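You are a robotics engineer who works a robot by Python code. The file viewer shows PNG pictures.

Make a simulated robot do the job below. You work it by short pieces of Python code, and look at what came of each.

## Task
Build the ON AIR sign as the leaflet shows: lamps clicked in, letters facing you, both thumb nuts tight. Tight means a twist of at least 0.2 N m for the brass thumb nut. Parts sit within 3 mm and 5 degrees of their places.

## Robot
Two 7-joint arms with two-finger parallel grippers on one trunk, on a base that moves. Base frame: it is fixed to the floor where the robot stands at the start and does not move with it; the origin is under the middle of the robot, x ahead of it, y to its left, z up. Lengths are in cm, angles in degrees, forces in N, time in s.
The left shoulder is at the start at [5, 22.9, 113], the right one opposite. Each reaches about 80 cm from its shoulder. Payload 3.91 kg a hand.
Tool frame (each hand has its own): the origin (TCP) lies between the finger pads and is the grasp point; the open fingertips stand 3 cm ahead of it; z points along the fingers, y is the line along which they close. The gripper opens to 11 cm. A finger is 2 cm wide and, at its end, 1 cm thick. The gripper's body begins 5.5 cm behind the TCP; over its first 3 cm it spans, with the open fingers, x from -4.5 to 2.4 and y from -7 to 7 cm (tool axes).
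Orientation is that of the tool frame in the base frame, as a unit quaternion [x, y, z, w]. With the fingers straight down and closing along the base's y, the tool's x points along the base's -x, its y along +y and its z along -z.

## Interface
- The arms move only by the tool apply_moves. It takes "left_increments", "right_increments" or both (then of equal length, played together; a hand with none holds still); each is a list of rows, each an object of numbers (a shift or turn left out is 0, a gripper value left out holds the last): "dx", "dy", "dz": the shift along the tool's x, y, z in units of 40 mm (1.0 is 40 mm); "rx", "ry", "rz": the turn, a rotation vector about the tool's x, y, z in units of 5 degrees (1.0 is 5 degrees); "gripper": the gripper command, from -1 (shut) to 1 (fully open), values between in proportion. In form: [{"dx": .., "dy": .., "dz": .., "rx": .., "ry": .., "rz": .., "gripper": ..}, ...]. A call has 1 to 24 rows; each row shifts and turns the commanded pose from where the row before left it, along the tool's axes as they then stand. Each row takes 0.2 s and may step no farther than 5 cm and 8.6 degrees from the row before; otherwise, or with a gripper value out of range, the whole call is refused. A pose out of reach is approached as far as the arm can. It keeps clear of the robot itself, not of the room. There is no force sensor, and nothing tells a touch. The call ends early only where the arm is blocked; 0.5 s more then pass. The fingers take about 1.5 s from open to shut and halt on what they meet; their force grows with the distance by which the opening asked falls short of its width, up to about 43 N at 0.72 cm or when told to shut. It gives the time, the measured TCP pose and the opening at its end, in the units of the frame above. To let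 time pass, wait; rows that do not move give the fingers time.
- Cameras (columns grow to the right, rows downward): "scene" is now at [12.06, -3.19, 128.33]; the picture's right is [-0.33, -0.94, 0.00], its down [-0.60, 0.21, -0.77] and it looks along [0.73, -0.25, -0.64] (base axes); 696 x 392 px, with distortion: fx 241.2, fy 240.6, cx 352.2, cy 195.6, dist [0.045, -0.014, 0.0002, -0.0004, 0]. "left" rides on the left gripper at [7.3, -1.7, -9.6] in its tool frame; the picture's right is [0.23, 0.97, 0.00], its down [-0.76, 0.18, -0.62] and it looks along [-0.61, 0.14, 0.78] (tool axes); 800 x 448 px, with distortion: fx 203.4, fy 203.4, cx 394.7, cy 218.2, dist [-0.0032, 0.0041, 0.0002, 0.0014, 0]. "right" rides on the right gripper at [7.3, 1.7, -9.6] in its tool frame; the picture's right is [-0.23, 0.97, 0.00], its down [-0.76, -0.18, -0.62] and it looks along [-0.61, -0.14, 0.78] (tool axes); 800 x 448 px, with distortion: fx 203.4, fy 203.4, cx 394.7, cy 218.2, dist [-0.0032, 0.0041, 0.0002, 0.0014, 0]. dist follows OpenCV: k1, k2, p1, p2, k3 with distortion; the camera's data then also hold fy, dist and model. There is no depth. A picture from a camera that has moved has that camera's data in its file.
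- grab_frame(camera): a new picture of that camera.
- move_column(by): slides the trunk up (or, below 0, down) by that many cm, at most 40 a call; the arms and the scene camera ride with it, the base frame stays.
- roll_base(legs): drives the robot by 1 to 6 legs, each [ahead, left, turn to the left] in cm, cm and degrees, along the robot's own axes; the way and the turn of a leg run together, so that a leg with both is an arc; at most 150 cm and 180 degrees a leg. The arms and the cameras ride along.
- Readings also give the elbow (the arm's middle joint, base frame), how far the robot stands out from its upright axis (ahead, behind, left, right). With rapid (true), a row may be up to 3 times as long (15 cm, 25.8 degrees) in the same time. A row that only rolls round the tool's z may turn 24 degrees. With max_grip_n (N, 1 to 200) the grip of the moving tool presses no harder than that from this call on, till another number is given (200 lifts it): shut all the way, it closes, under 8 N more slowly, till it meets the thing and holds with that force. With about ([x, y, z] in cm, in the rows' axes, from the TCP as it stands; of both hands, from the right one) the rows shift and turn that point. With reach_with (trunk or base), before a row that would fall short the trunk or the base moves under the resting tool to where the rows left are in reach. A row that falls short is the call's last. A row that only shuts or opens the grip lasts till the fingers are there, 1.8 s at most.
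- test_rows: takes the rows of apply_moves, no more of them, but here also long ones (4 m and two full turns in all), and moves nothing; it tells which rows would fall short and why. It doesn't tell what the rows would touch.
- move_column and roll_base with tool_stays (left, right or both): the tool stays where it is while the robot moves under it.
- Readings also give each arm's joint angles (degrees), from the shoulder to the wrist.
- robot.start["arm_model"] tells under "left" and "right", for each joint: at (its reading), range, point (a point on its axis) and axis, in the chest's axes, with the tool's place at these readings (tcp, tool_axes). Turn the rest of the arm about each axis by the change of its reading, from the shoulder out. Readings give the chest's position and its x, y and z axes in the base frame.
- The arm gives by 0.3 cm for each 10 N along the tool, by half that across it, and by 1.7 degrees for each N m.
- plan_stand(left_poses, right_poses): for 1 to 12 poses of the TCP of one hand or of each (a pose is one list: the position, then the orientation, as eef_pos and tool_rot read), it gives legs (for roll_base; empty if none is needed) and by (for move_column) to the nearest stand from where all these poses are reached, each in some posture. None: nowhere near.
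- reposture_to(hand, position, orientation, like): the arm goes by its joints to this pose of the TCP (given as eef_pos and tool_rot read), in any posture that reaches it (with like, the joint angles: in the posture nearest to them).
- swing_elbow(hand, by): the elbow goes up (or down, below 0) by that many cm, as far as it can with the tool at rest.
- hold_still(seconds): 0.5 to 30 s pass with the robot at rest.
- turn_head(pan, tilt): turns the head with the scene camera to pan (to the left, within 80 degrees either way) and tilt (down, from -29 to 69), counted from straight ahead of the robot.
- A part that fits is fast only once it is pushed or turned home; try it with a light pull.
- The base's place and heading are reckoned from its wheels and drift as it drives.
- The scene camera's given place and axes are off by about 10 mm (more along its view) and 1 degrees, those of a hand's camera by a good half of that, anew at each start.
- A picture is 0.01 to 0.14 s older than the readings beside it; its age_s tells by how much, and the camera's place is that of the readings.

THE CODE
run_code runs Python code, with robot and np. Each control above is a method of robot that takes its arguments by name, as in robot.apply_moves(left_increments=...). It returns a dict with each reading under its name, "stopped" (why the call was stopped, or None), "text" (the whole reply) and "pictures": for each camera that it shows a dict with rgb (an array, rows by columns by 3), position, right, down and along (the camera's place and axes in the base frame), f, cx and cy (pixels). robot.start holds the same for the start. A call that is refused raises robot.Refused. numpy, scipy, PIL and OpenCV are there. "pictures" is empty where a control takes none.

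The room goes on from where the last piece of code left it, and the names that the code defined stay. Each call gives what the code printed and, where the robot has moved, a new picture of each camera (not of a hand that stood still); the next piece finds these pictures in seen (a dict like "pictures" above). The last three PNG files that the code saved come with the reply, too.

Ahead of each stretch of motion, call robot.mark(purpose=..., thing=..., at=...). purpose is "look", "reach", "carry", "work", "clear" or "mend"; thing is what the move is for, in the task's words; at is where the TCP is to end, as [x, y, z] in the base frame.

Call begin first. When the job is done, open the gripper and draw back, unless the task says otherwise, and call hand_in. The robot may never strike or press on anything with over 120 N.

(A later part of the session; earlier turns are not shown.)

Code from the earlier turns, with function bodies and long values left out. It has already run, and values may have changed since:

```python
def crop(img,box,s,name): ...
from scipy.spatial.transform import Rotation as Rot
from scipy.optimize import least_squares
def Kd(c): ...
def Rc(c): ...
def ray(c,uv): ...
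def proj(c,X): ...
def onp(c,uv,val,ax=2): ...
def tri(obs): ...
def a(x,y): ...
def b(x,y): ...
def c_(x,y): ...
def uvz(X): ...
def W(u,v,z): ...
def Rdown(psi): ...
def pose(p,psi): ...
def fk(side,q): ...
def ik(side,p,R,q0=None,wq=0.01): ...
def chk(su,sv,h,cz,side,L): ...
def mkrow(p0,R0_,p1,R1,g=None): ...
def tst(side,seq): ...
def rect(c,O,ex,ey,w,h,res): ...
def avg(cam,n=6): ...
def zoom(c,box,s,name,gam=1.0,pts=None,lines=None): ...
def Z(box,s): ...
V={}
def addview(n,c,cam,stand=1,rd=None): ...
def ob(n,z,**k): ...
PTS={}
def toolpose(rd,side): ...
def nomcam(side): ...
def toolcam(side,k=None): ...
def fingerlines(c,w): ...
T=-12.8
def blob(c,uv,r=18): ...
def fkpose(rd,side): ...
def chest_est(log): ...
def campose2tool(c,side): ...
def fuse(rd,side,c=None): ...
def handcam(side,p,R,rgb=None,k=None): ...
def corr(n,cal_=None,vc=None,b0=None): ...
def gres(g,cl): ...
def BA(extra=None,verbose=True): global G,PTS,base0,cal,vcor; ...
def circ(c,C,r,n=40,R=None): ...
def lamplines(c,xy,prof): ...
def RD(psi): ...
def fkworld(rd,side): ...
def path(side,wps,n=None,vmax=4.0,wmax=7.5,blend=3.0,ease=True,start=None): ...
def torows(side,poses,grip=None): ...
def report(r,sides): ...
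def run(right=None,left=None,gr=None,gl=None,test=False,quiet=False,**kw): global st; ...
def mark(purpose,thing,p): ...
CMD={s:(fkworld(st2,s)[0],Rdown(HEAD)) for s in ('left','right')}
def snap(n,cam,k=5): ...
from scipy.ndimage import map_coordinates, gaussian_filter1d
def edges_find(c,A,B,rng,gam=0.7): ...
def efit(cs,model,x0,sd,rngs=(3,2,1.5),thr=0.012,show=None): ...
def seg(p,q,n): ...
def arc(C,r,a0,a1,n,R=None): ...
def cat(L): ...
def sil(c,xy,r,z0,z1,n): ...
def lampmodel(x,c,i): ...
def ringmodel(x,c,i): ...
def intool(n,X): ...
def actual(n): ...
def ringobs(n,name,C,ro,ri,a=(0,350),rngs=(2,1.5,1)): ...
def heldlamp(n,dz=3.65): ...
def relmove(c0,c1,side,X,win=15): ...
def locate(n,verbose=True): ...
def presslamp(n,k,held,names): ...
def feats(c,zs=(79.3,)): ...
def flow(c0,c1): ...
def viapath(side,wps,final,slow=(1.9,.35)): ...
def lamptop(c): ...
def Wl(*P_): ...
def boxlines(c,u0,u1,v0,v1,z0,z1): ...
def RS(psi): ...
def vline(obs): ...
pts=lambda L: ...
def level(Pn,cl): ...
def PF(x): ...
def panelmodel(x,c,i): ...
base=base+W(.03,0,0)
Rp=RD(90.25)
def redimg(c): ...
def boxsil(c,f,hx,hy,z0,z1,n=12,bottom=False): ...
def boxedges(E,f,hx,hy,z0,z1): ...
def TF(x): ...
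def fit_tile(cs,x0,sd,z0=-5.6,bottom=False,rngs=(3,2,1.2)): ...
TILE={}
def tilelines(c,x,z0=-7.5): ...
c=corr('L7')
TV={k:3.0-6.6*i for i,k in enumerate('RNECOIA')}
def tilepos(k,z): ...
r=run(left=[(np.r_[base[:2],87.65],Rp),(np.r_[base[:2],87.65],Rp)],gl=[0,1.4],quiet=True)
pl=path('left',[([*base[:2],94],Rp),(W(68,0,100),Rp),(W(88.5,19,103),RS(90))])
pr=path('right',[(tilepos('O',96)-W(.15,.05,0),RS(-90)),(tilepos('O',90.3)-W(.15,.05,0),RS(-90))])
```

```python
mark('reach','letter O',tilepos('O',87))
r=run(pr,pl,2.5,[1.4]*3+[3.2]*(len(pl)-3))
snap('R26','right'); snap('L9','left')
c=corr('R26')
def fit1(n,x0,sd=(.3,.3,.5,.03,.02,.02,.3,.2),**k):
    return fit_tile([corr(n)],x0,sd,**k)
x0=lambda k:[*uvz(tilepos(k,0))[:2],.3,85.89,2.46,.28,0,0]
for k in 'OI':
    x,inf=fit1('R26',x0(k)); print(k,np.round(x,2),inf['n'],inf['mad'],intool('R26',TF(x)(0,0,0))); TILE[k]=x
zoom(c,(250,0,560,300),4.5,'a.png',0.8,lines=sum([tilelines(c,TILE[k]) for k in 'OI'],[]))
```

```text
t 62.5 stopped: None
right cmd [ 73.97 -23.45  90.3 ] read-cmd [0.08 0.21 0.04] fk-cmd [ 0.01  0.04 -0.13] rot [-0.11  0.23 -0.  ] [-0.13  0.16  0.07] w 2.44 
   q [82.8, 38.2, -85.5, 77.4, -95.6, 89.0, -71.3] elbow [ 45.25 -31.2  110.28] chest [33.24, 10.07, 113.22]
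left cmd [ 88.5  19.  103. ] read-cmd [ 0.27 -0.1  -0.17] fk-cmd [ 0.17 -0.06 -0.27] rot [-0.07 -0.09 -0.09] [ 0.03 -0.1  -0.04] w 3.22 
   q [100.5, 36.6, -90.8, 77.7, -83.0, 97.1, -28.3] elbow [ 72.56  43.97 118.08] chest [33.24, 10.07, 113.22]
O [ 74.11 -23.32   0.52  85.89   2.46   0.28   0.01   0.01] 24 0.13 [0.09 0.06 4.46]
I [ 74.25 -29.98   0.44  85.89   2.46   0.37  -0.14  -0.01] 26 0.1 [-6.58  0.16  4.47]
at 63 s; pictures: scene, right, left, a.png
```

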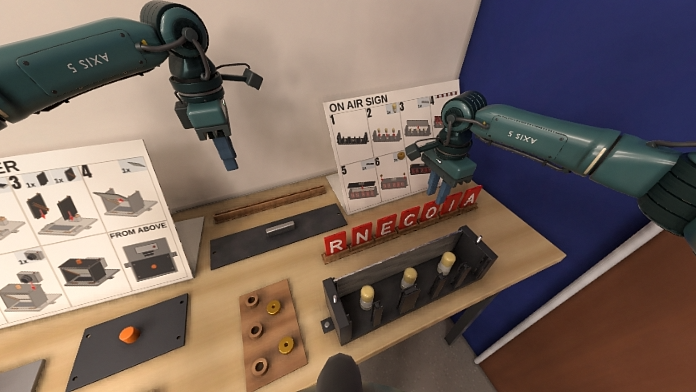

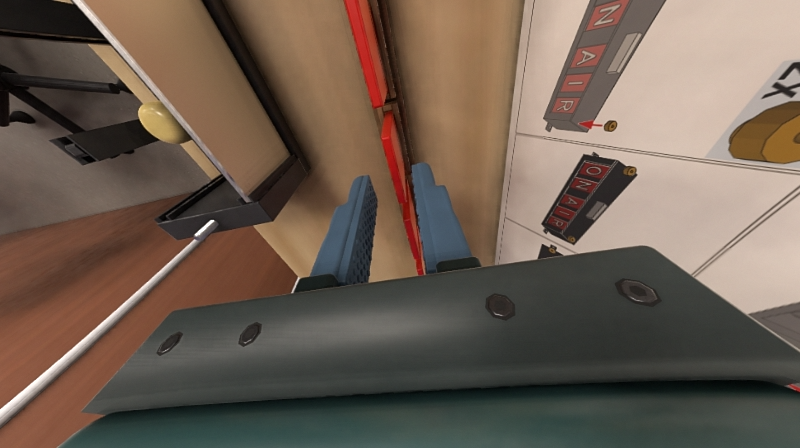

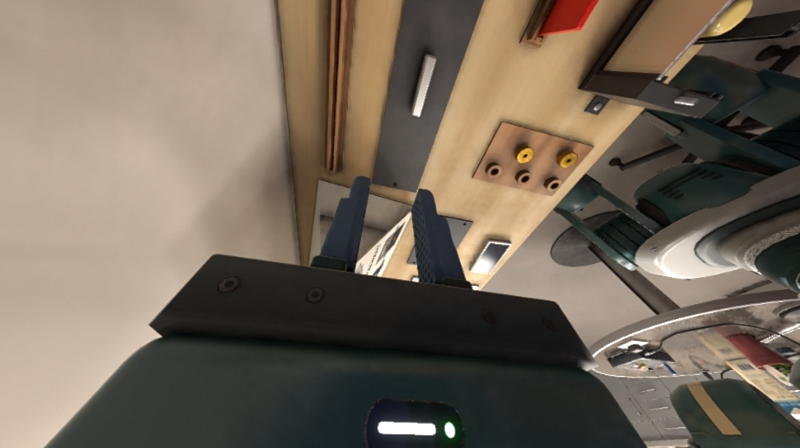

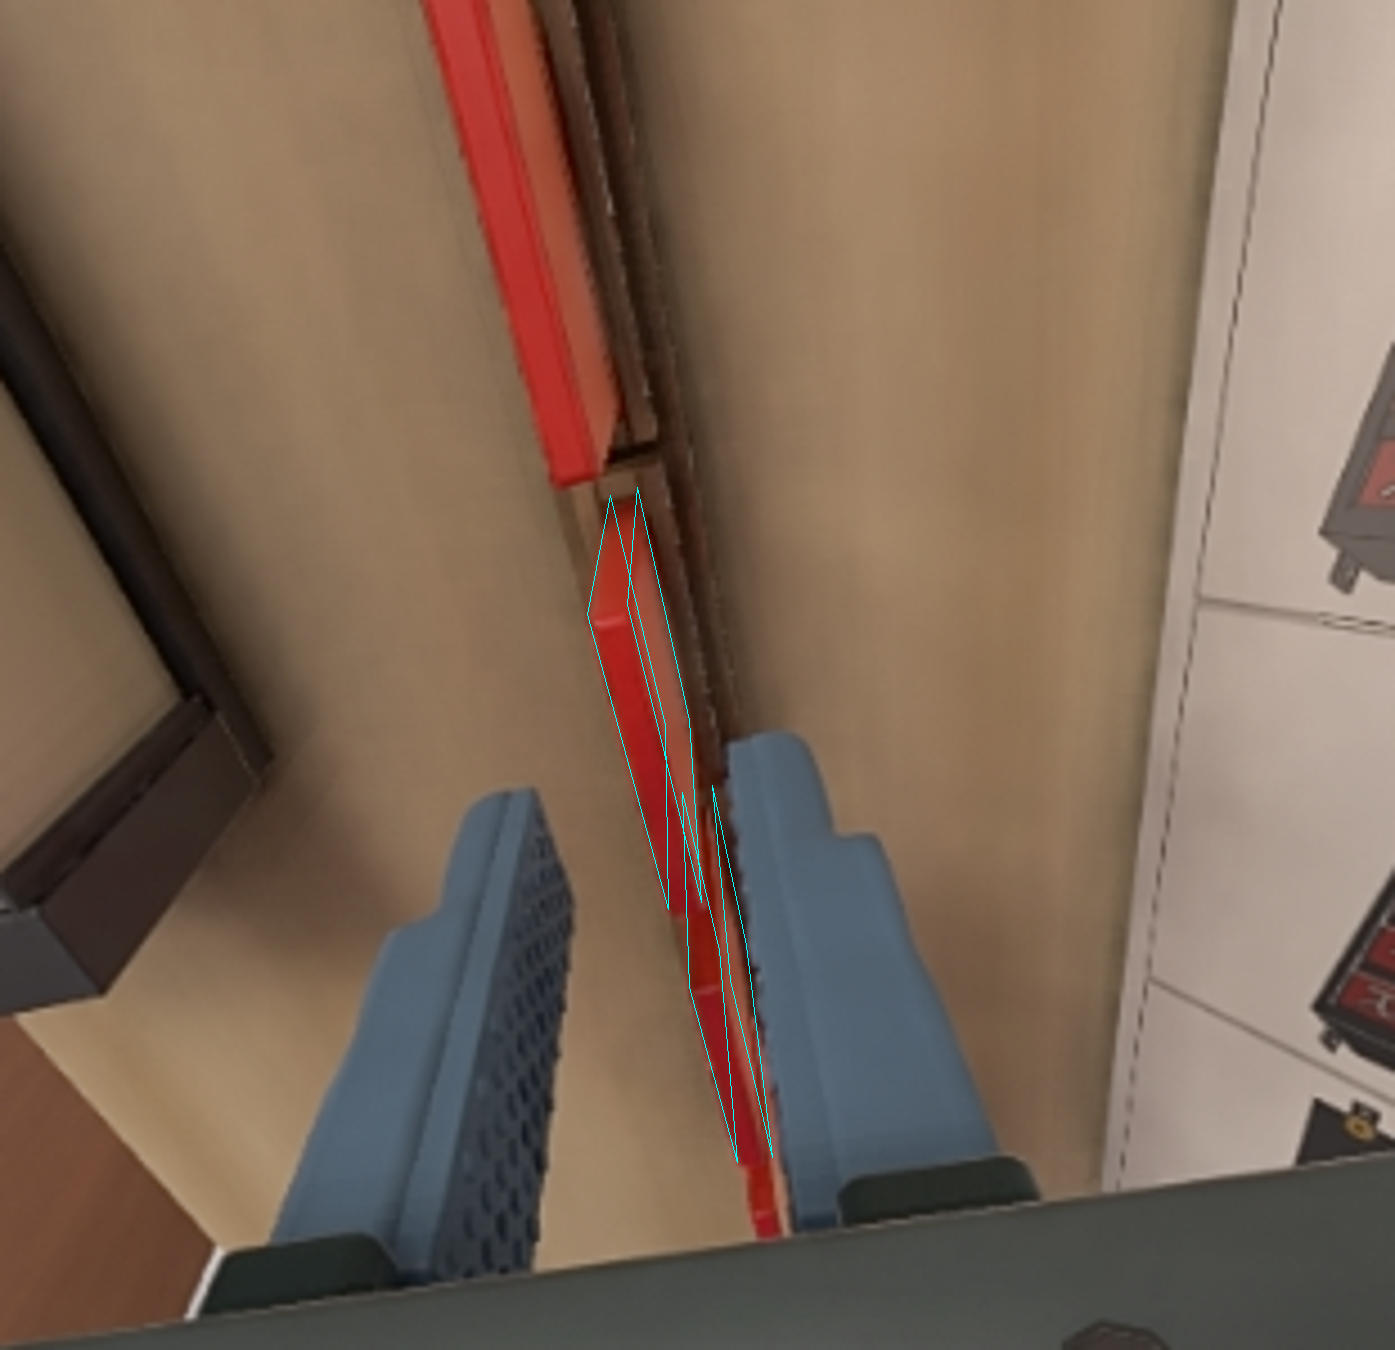

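```python
SV=dict(O=4.50,N=-1.26,A=-8.75,I=-14.52,R=-20.28)
def slotpos(k,z): return W(56.49+0.0048*(1.6-SV[k]),SV[k],z)
Rt=RS(-90)
tgt=CMD['right'][0]+Rt.apply([.04,.06,0]); tgt[2]=87.0
mark('reach','letter O',tgt)
pr=path('right',[(tgt,Rt)],vmax=1.8)
r=run(pr+[pr[-1]],gr=[2.5]*(len(pr)-1)+[1.9,0])
snap('R27','right'); gz=V['R27']['tp'][0][2]-85.89
def carrytile(k,off):
    p0=CMD['right'][0]; h=slotpos(k,97.0)-off; d=h-p0; d[2]=0; d/=np.linalg.norm(d)
    mark('carry','letter '+k,slotpos(k,87.9))
    return path('right',[([*p0[:2],92.5],Rt),(np.r_[(p0+d*4.5)[:2],98.0],Rt),(np.r_[(h-d*2.5)[:2],98.0],Rt),(h,Rt)])
pr=carrytile('O',W(.12,.05,0)); print(np.array([uvz(p) for p,_ in pr])); run(pr,test=True)
c=corr('R27'); zoom(c,(300,60,500,290),5,'a.png',0.8)
```

```text
t 64.6 stopped: None
right cmd [ 74.03 -23.41  87.  ] read-cmd [0.14 0.   0.04] fk-cmd [ 0.05 -0.03 -0.15] rot [-0.15  0.55  0.16] [-0.13  0.62  0.09] w 0.63 
   q [79.8, 37.2, -86.6, 75.4, -97.1, 85.9, -72.1] elbow [ 45.37 -30.8  108.64] chest [33.22, 10.08, 113.22]
[[ 74.03 -23.41  88.74]
 [ 73.76 -22.98  92.55]
 [ 72.61 -21.16  95.75]
 [ 70.89 -18.46  97.81]
 [ 68.82 -15.2   98.  ]
 [ 66.75 -11.93  98.  ]
 [ 64.67  -8.66  98.  ]
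 [ 62.6   -5.39  98.  ]
 [ 60.52  -2.12  98.  ]
 [ 58.45   1.15  98.  ]
 [ 56.93   3.54  97.43]
 [ 56.36   4.45  97.  ]]
12 rows every row is in reach
at 65 s; pictures: scene, right, a.png
```

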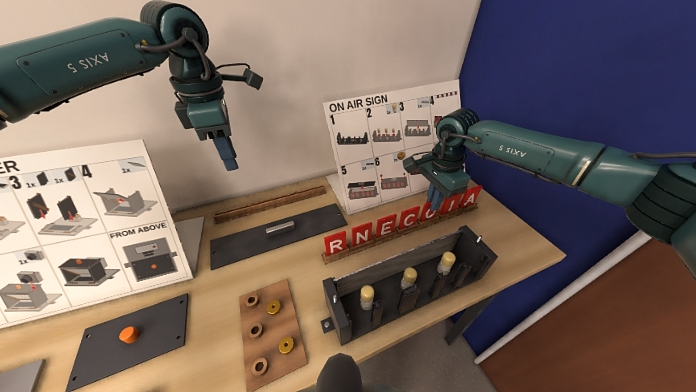

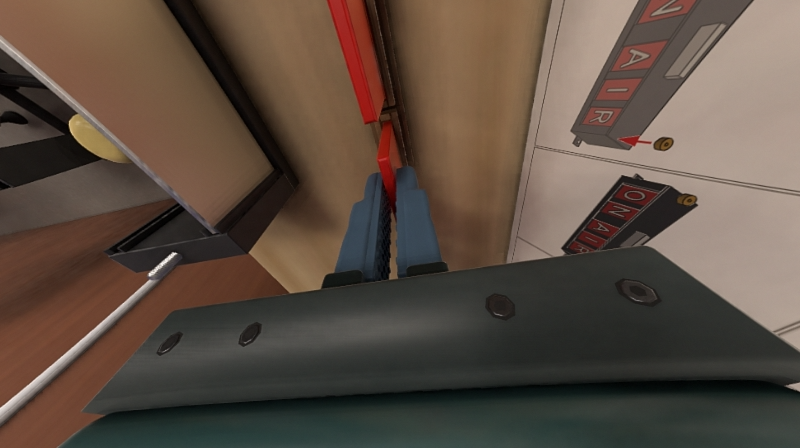

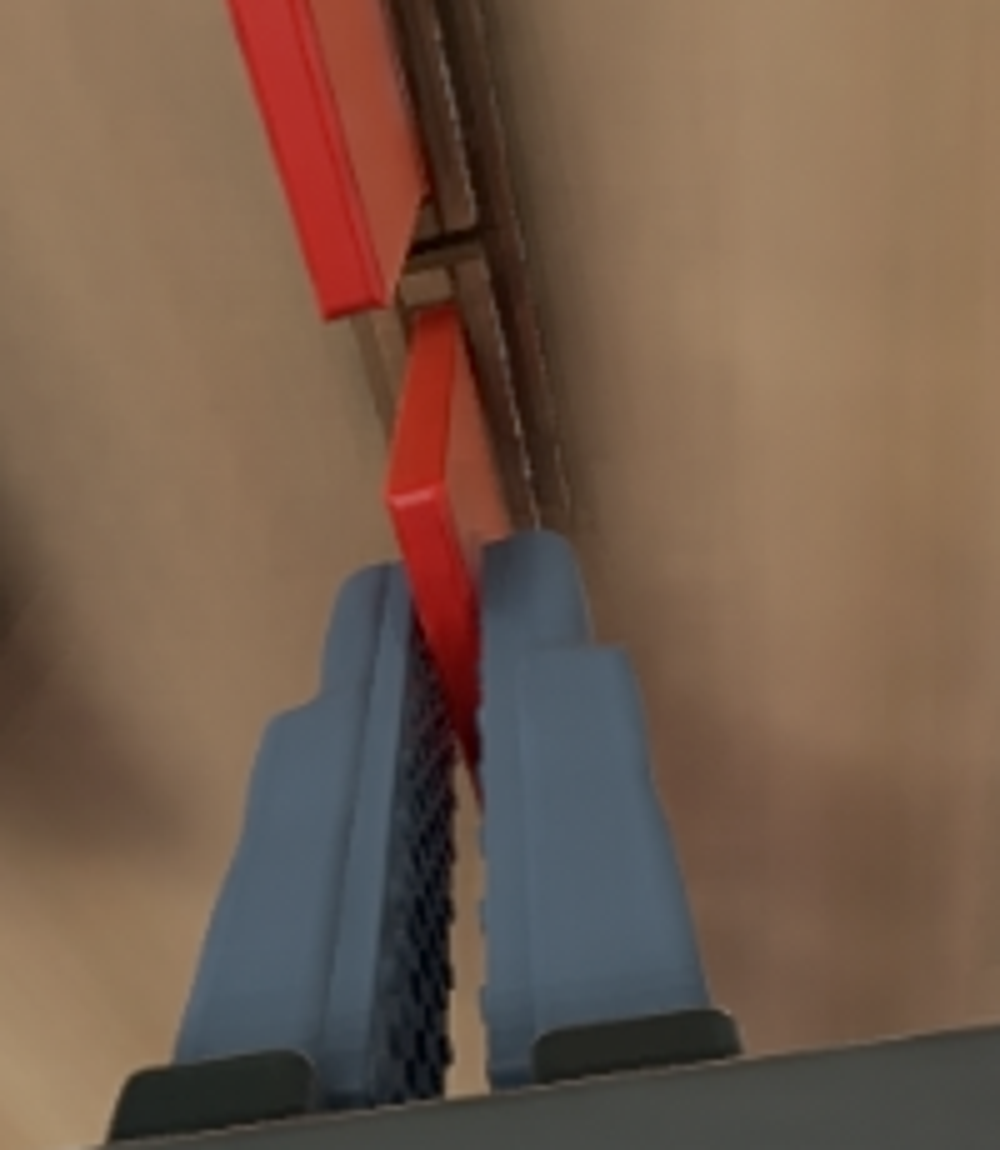

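```python
r=run(pr)
snap('R28','right'); c=corr('R28')
zoom(c,(260,0,560,290),5,'a.png',0.6,pts=proj(c,np.array(list(PTS.values()))))
```

```text
t 67.4 stopped: None
right cmd [56.36  4.45 97.  ] read-cmd [ 0.02  0.05 -0.24] fk-cmd [-0.04  0.02 -0.2 ] rot [-0.18  0.14 -0.  ] [-0.15  0.17  0.06] w 0.62 
   q [89.4, 21.4, -83.7, 126.2, -86.7, 95.4, -5.4] elbow [ 51.9  -24.93 113.1 ] chest [33.25, 10.07, 113.2]
at 67 s; pictures: scene, right, a.png
```

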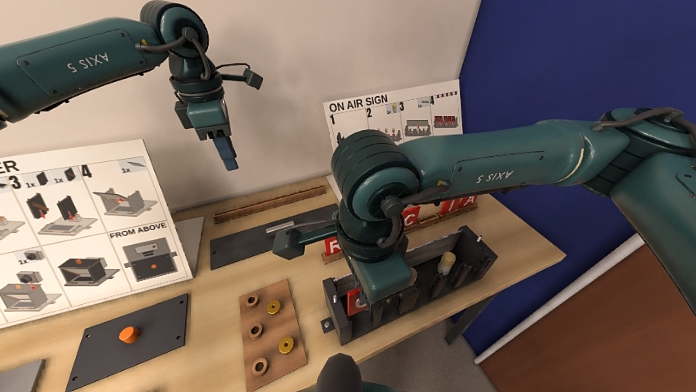

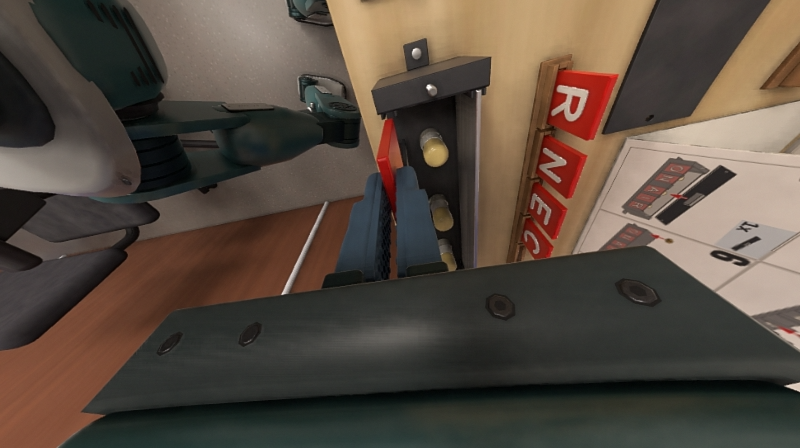

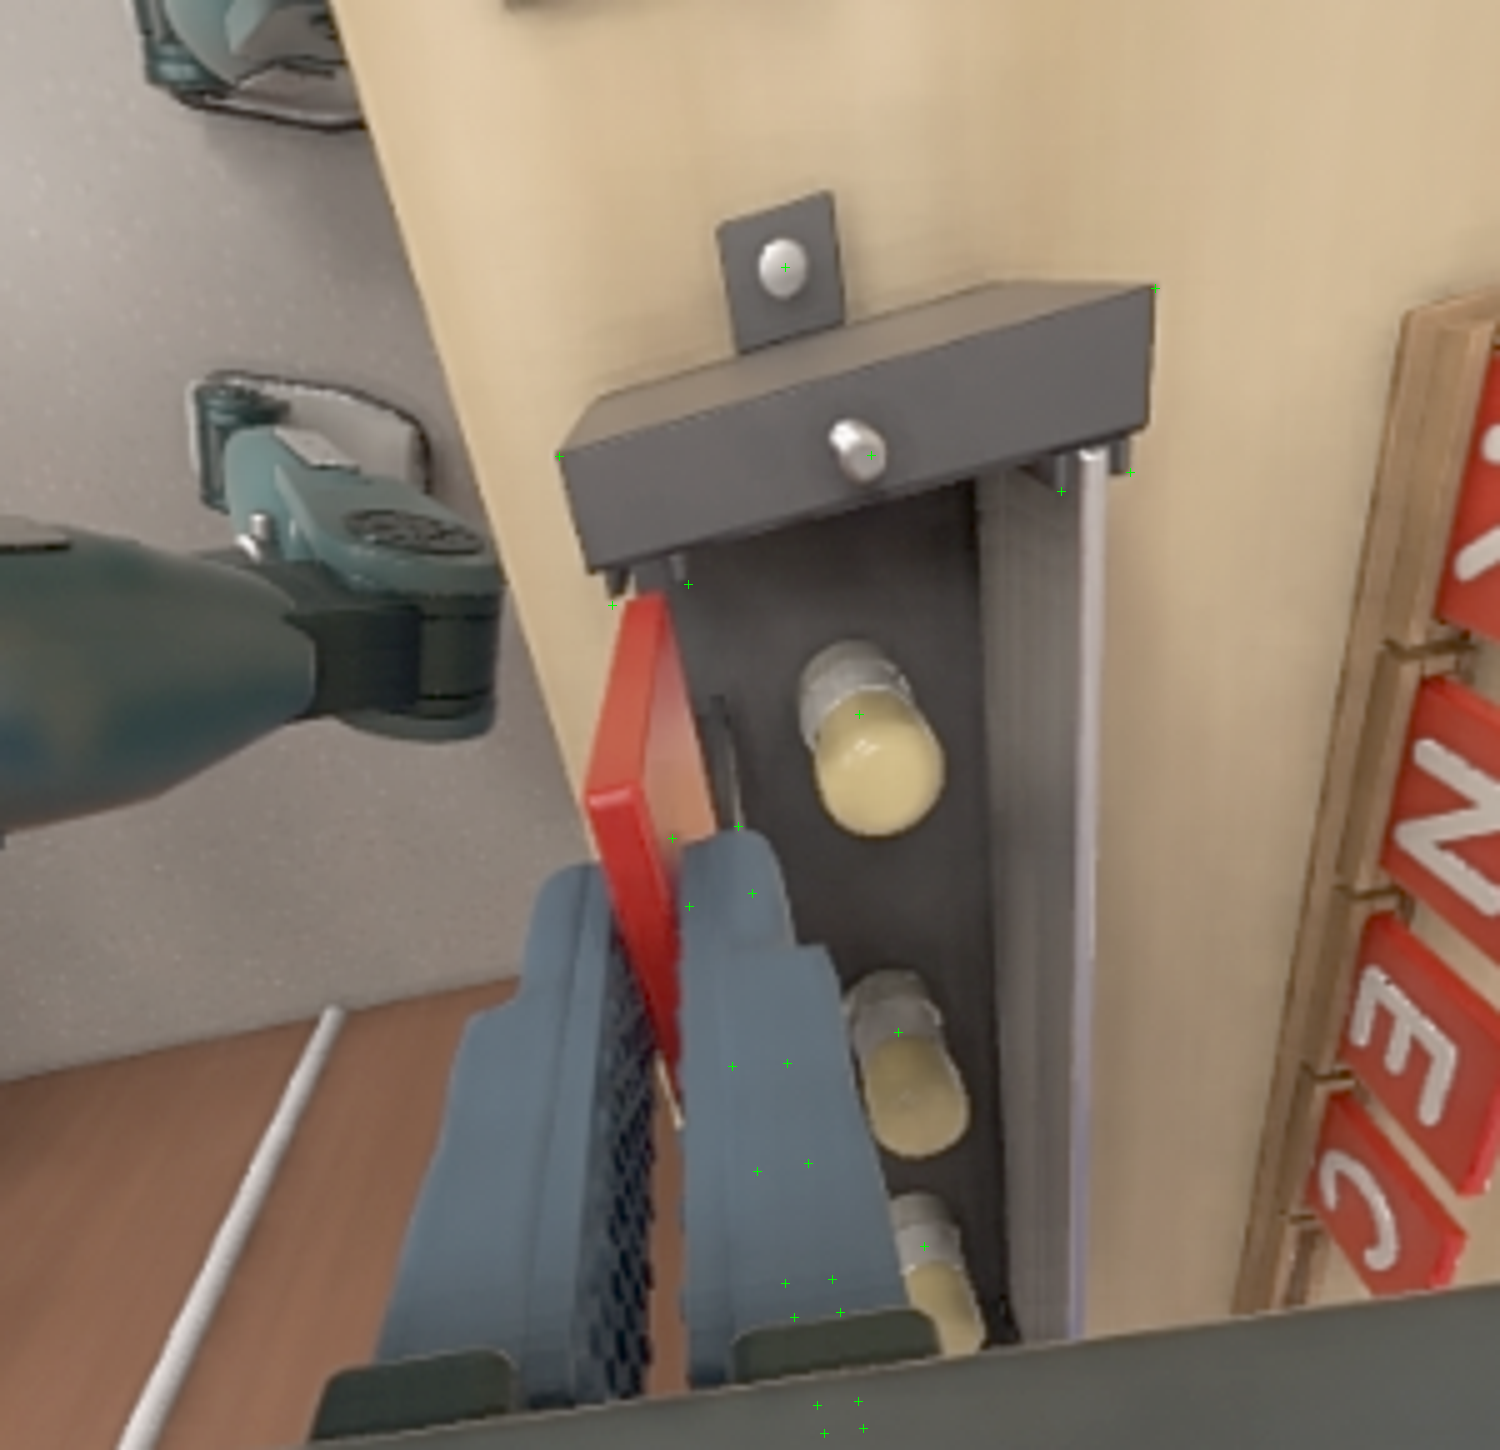

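```python
zq=Z((260,0),5)
ob('R28',zq,wLOF=(557,457),wLOB=(1158,284),studL=(865,459),screwL=(783,267),gLb=(1130,471),gLa=(1059,490)); locate('R28')
print('floor',uvz(tri([(corr('R6'),Z((430,0),4.2)(82,297)),(corr('R13'),(325.5,116.5)),(corr('R7'),(470.5,76.5))])[0]), uvz(onp(corr('R6'),Z((430,0),4.2)(82,297),-12.37*0+55.93,0)*0+onp(corr('R6'),Z((430,0),4.2)(82,297),79.2)))
def zline(c,uv,xy):
    d=ray(c,uv); t=((np.array(xy[:2])-c['position'][:2])@d[:2])/(d[:2]@d[:2]); return (c['position']+t*d)[2]
print('floor z',zline(corr('R6'),Z((430,0),4.2)(82,297),PTS['P3FR']),zline(corr('R6'),Z((430,0),4.2)(467,185),PTS['P2FR']),zline(corr('R12'),Z((540,0),6)(428,128),PTS['fLa']))
tc=toolcam('right')
for p,z in (((586,793),gz),((637,785),gz),((628,600),gz+7.6),((664,591),gz+7.6)): print(onp(tc,zq(*p),z))
c=corr('R28'); p,R=actual('R28'); print('tcp',uvz(p),'off',uvz(p-CMD['right'][0]),uvz((R*Rt.inv()).as_rotvec(degrees=True)),gz)
for q,z in (((628,600),p[2]-gz-7.6),((664,591),p[2]-gz-7.6),((610,598),86.97),((628,590),86.97),((672,583),86.97),((688,579),86.97),((592,571),86.97)): print(q,uvz(onp(c,zq(*q),z)))
zoom(c,(360,90,420,170),16,'a.png',0.5)
```

```text
R28 corr [ 0.04 -0.02 -0.08] [-0.01  0.01 -0.07] res {'wLOF': [-0.2, -0.1], 'wLOB': [-0.7, 0.5], 'studL': [0.9, -0.9], 'screwL': [0.1, -0.1], 'gLb': [-0.1, 0.2], 'gLa': [0.2, 0.1]}
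floor [ 56.29 -11.75  77.37] [ 56.05 -12.34  79.2 ]
floor z 79.509845018345 79.54372054857902 79.48153151695327
[ 2.52 -0.21  1.15]
[2.49 0.29 1.15]
[ 2.46 -0.1   8.75]
[2.46 0.47 8.75]
tcp [56.38  4.4  96.73] off [ 0.02 -0.05 -0.27] [-0.19  0.15 -0.01] 1.1496131923820059
(628, 600) [56.24  6.84 87.98]
(664, 591) [56.81  6.84 87.98]
(610, 598) [55.86  6.71 86.97]
(628, 590) [56.18  6.76 86.97]
(672, 583) [56.9   6.7  86.97]
(688, 579) [57.17  6.7  86.97]
(592, 571) [55.69  7.17 86.97]
at 67 s; pictures: a.png
```

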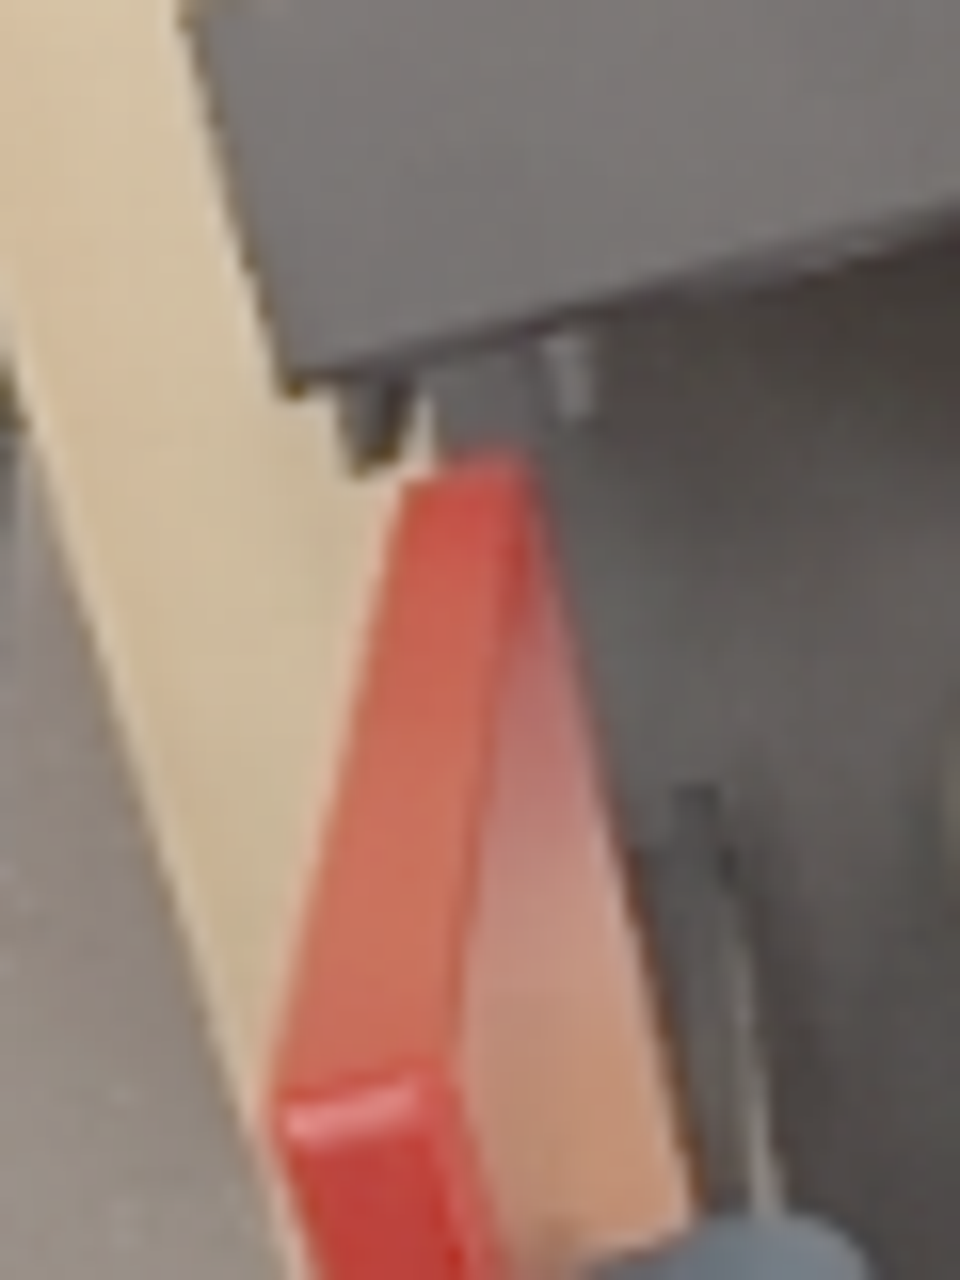

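```python
b=CMD['right'][0]+W(0,.11,0)
mark('carry','letter O',[*b[:2],88.0])
r=run([(np.r_[b[:2],z],Rt) for z in (96.6,96.1,95.7,95.3,94.9)])
snap('R29','right'); c=corr('R29'); zoom(c,(340,70,460,200),9,'a.png',0.5)
for p,z in (((586,793),gz),((637,785),gz)): print(zq(*p))
```

```text
t 68.9 stopped: None
right cmd [56.36  4.56 94.9 ] read-cmd [0.07 0.11 0.05] fk-cmd [ 0.04  0.01 -0.07] rot [-0.23  0.63  0.25] [-0.14  0.48  0.17] w 0.62 
   q [87.3, 21.3, -86.0, 126.0, -89.8, 94.1, -5.8] elbow [ 52.04 -25.13 112.01] chest [33.22, 10.08, 113.19]
(376.7, 158.1)
(386.9, 156.5)
at 69 s; pictures: scene, right, a.png
```

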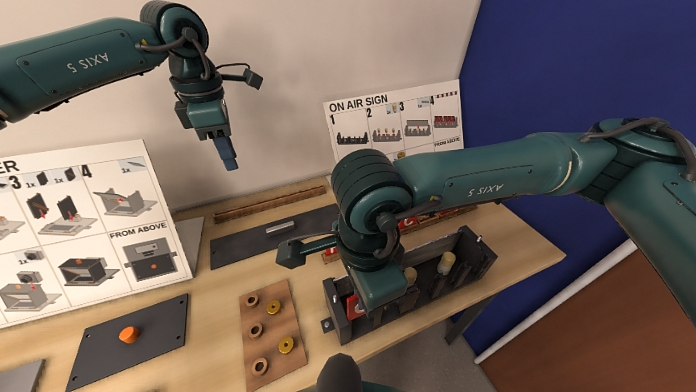

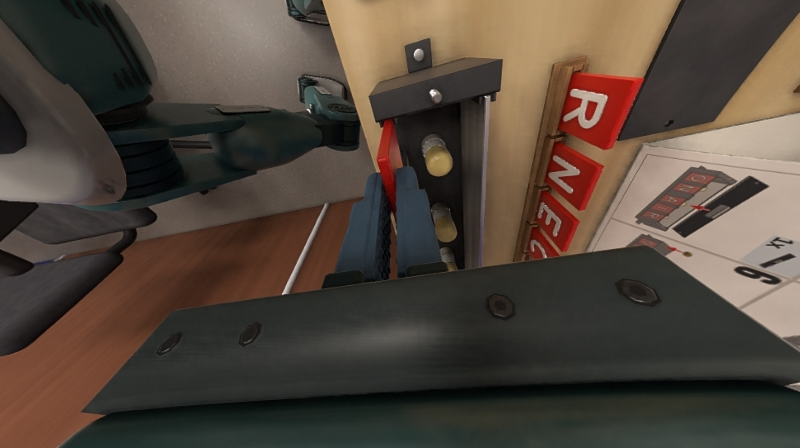

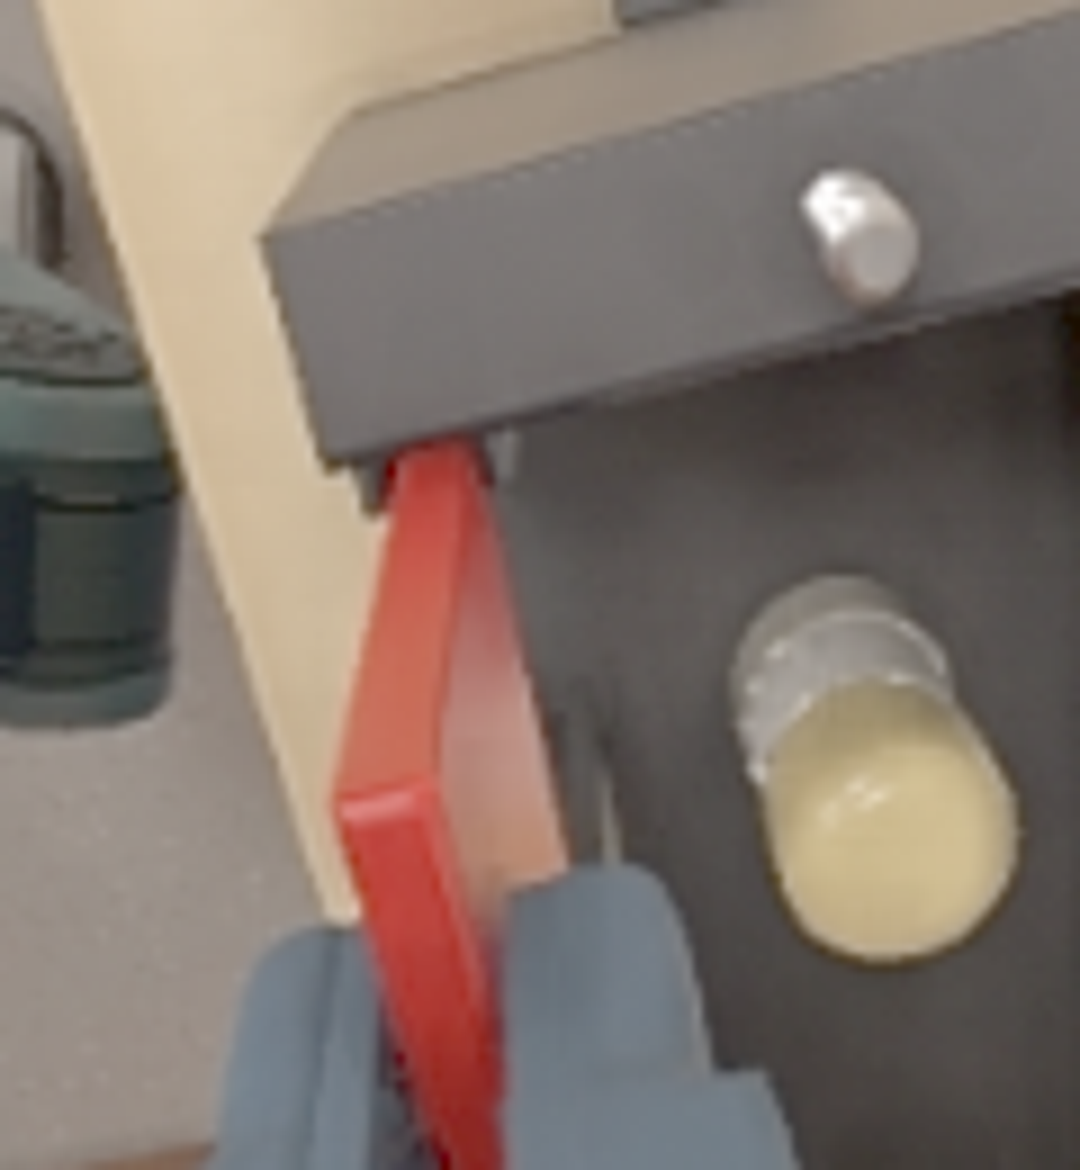

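```python
def slide(b,zs,du=0.):
    return [(np.r_[(b+W(du*(i+1)/len(zs),0,0))[:2],z],Rt) for i,z in enumerate(zs)]
r=run(slide(b,(94.0,92.6,91.1,89.7,88.7,88.1,87.7),.08))
snap('R30','right'); c=corr('R30'); zoom(c,(320,60,520,260),6,'a.png',0.5); print(uvz(V['R30']['tp'][0]),V['R30']['tp'][0][2]-gz)
```

```text
t 70.6 stopped: None
right cmd [56.44  4.56 87.7 ] read-cmd [0.05 0.18 0.17] fk-cmd [-0.04  0.01  0.05] rot [-0.11  0.23  0.07] [-0.09  0.4   0.11] w 0.62 
   q [80.1, 21.6, -94.3, 124.7, -101.7, 88.9, -6.8] elbow [ 51.33 -25.04 108.26] chest [33.19, 10.09, 113.21]
[56.54  4.65 87.89] 86.73618647574956
at 71 s; pictures: scene, right, a.png
```

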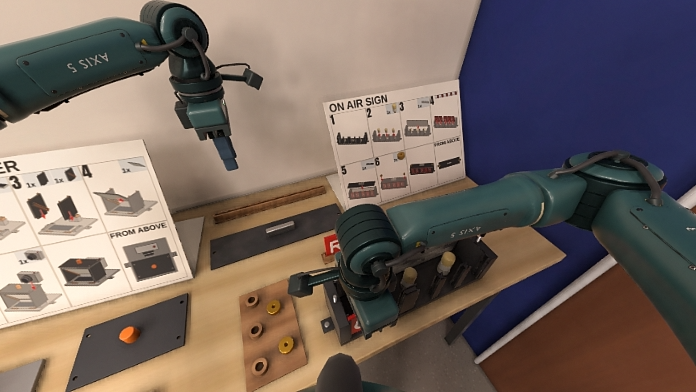

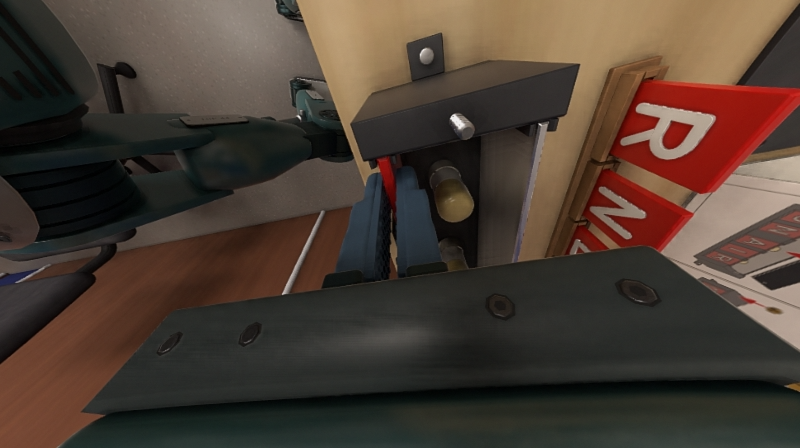

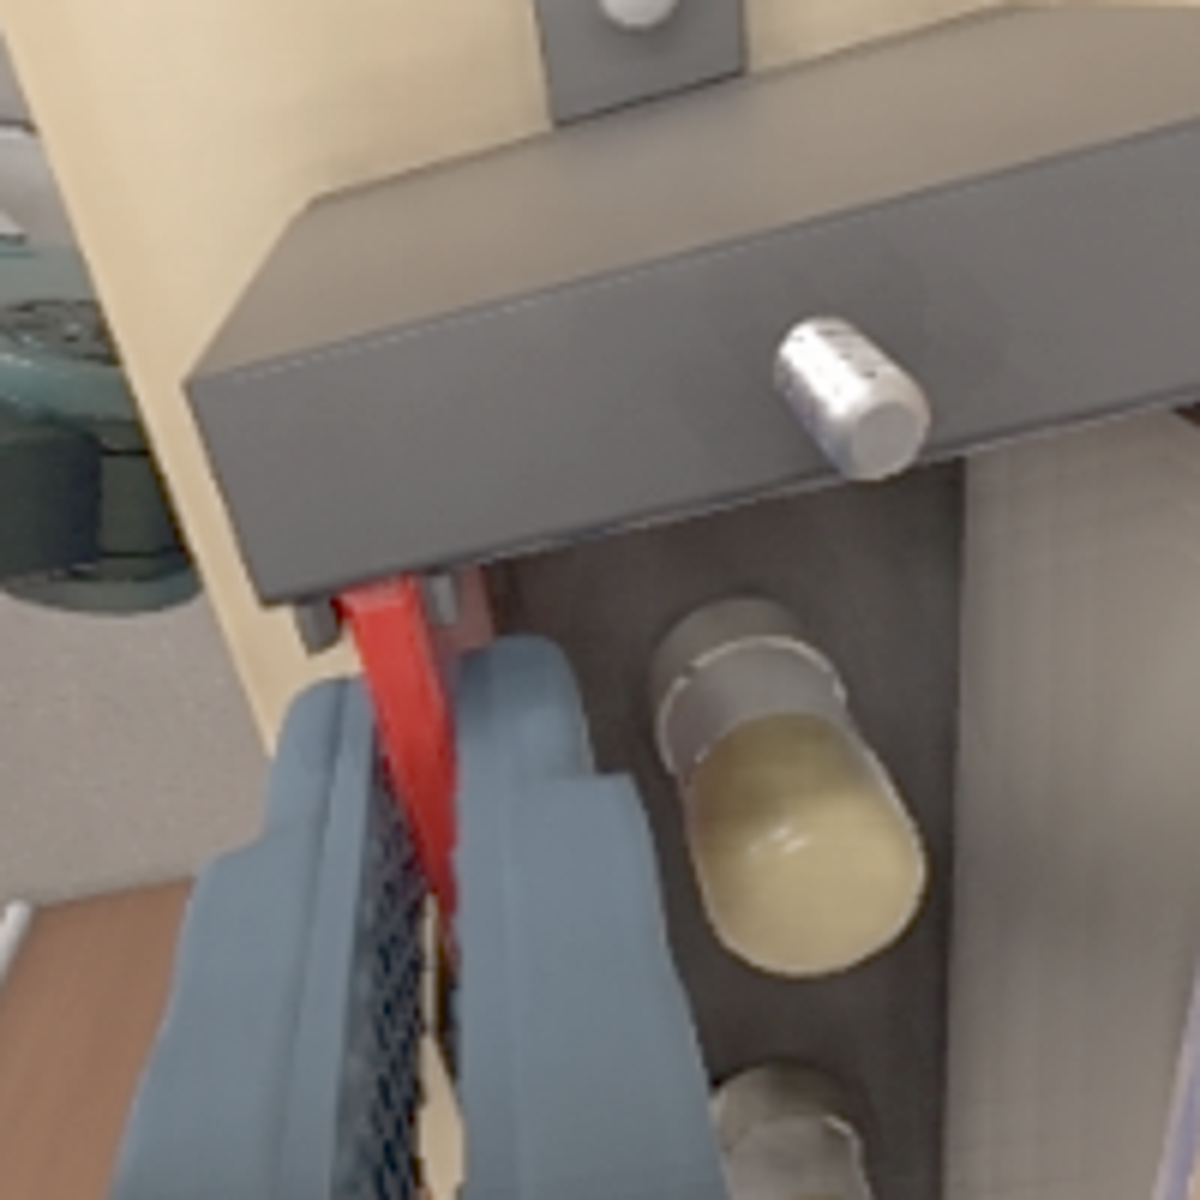

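```python
def fetch(k,off):
    p0=CMD['right'][0].copy(); p0[2]=87.9
    mark('clear','letter',[*p0[:2],93])
    r=run([(p0,Rt),(p0,Rt)],gr=[0,1.5],quiet=True); print('open',r['right_width'])
    t=tilepos(k,87.1)-off; d=t-p0; d[2]=0; d/=np.linalg.norm(d)
    pr=viapath('right',[([*p0[:2],92.2],Rt),(np.r_[(p0+d*3.5)[:2],93.5],Rt),(np.r_[(t-d*3)[:2],93.5],Rt),([*t[:2],92.2],Rt)],(t,Rt),slow=(1.7,.35))
    mark('reach','letter '+k,t)
    r=run(pr,gr=[1.5,1.5]+[2.4]*(len(pr)-3)+[2.0])
    return t
t=fetch('N',W(.10,.03,0))
snap('R31','right'); c=corr('R31')
x,inf=fit1('R31',x0('N')); print(np.round(x,2),inf['n'],inf['mad'],intool('R31',TF(x)(0,0,0)))
zoom(c,(300,60,500,290),5,'a.png',0.8,lines=tilelines(c,x0('N')))
```

```text
open 1.51
t 73.8 stopped: None
right cmd [73.89 -3.63 87.1 ] read-cmd [-0.01 -0.05  0.18] fk-cmd [ 0.07 -0.02  0.03] rot [-0.16 -0.02  0.16] [-0.17 -0.16  0.15] w 2.01 
   q [81.1, 19.5, -90.3, 86.1, -98.4, 86.2, -43.5] elbow [ 51.98 -24.17 108.39] chest [33.24, 10.08, 113.2]
[74.04 -3.58  0.41 85.89  2.46  0.38  0.13  0.03] 30 0.07 [0.12 0.08 1.38]
at 74 s; pictures: scene, right, a.png
```

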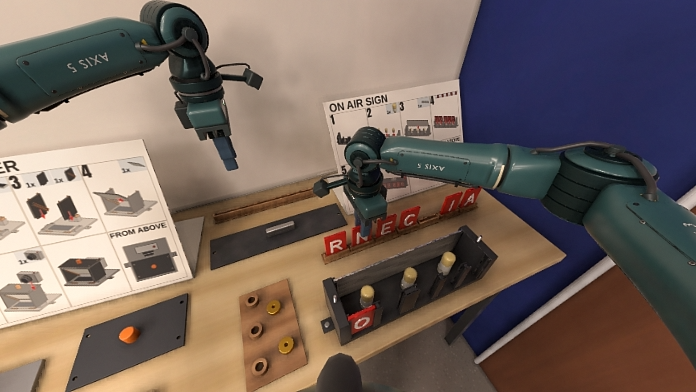

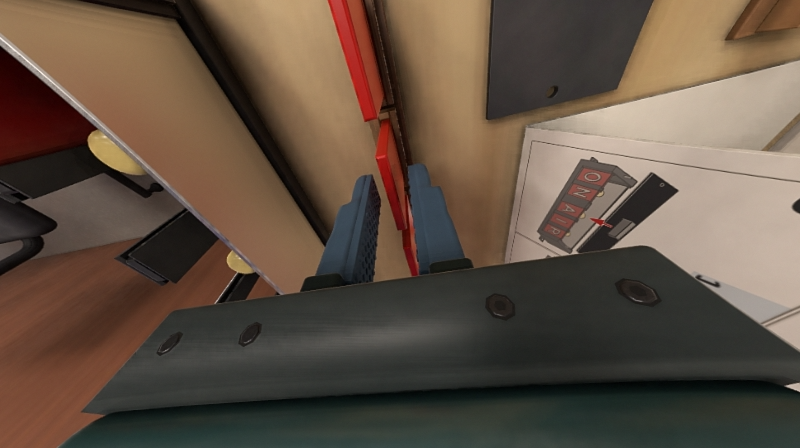

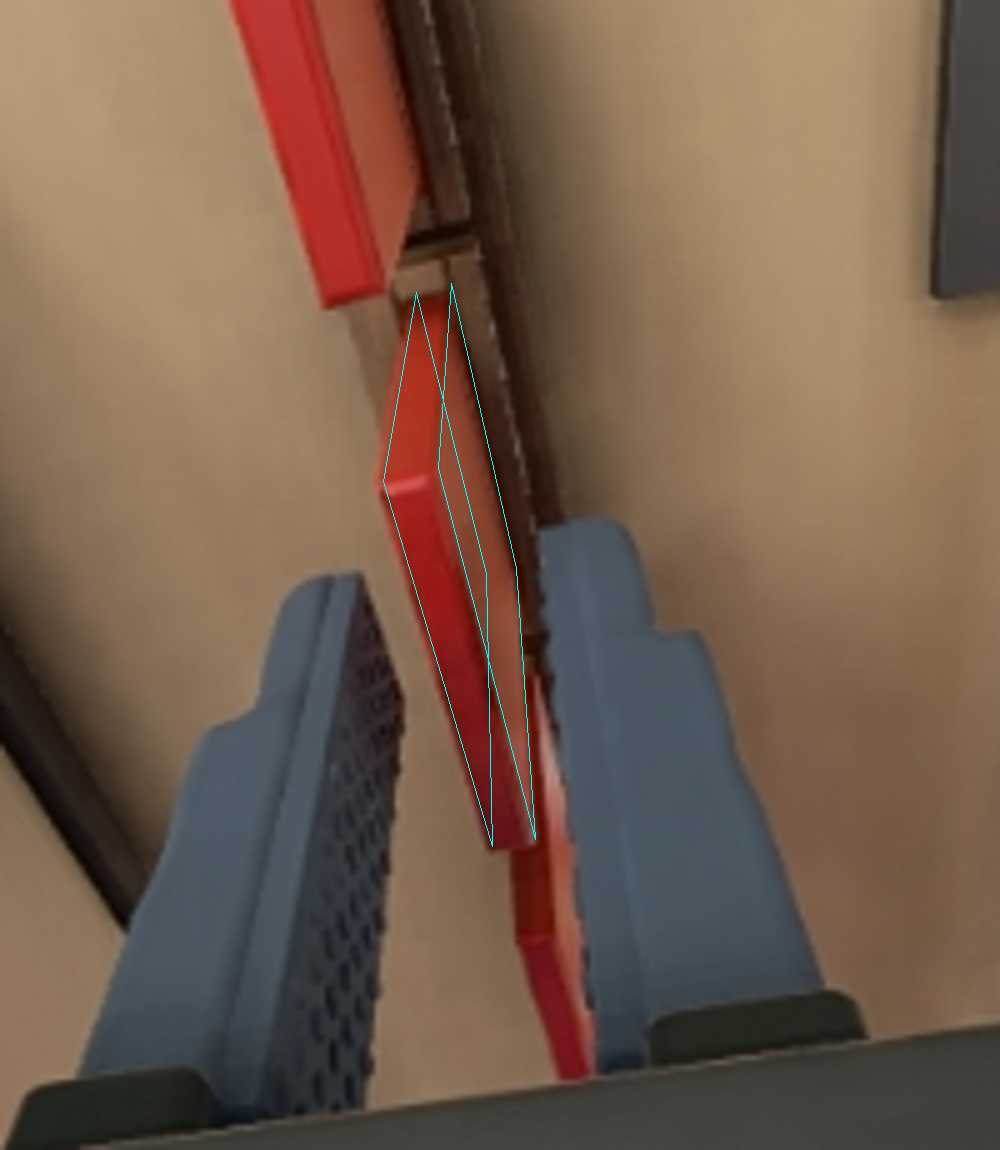

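```python
r=run([(t,Rt)],gr=0,quiet=True); print(r['right_width'])
snap('R32','right'); gz=V['R32']['tp'][0][2]-85.89; print(gz)
r=run(carrytile('N',W(.14,.05,-.25)))
snap('R33','right'); c=corr('R33')
zoom(c,(330,0,530,200),7,'a.png',0.55,pts=proj(c,np.array(list(PTS.values()))))
```

```text
0.5
1.3922138133862916
t 76.9 stopped: None
right cmd [56.36 -1.31 97.25] read-cmd [-0.08  0.03  0.04] fk-cmd [-0.03 -0.01  0.07] rot [-0.02  0.16  0.16] [ 0.05  0.07 -0.03] w 0.5 
   q [90.3, 33.6, -83.2, 129.3, -85.3, 95.2, -14.3] elbow [ 47.24 -29.57 113.3 ] chest [33.45, 9.96, 112.87]
at 77 s; pictures: scene, right, a.png
```

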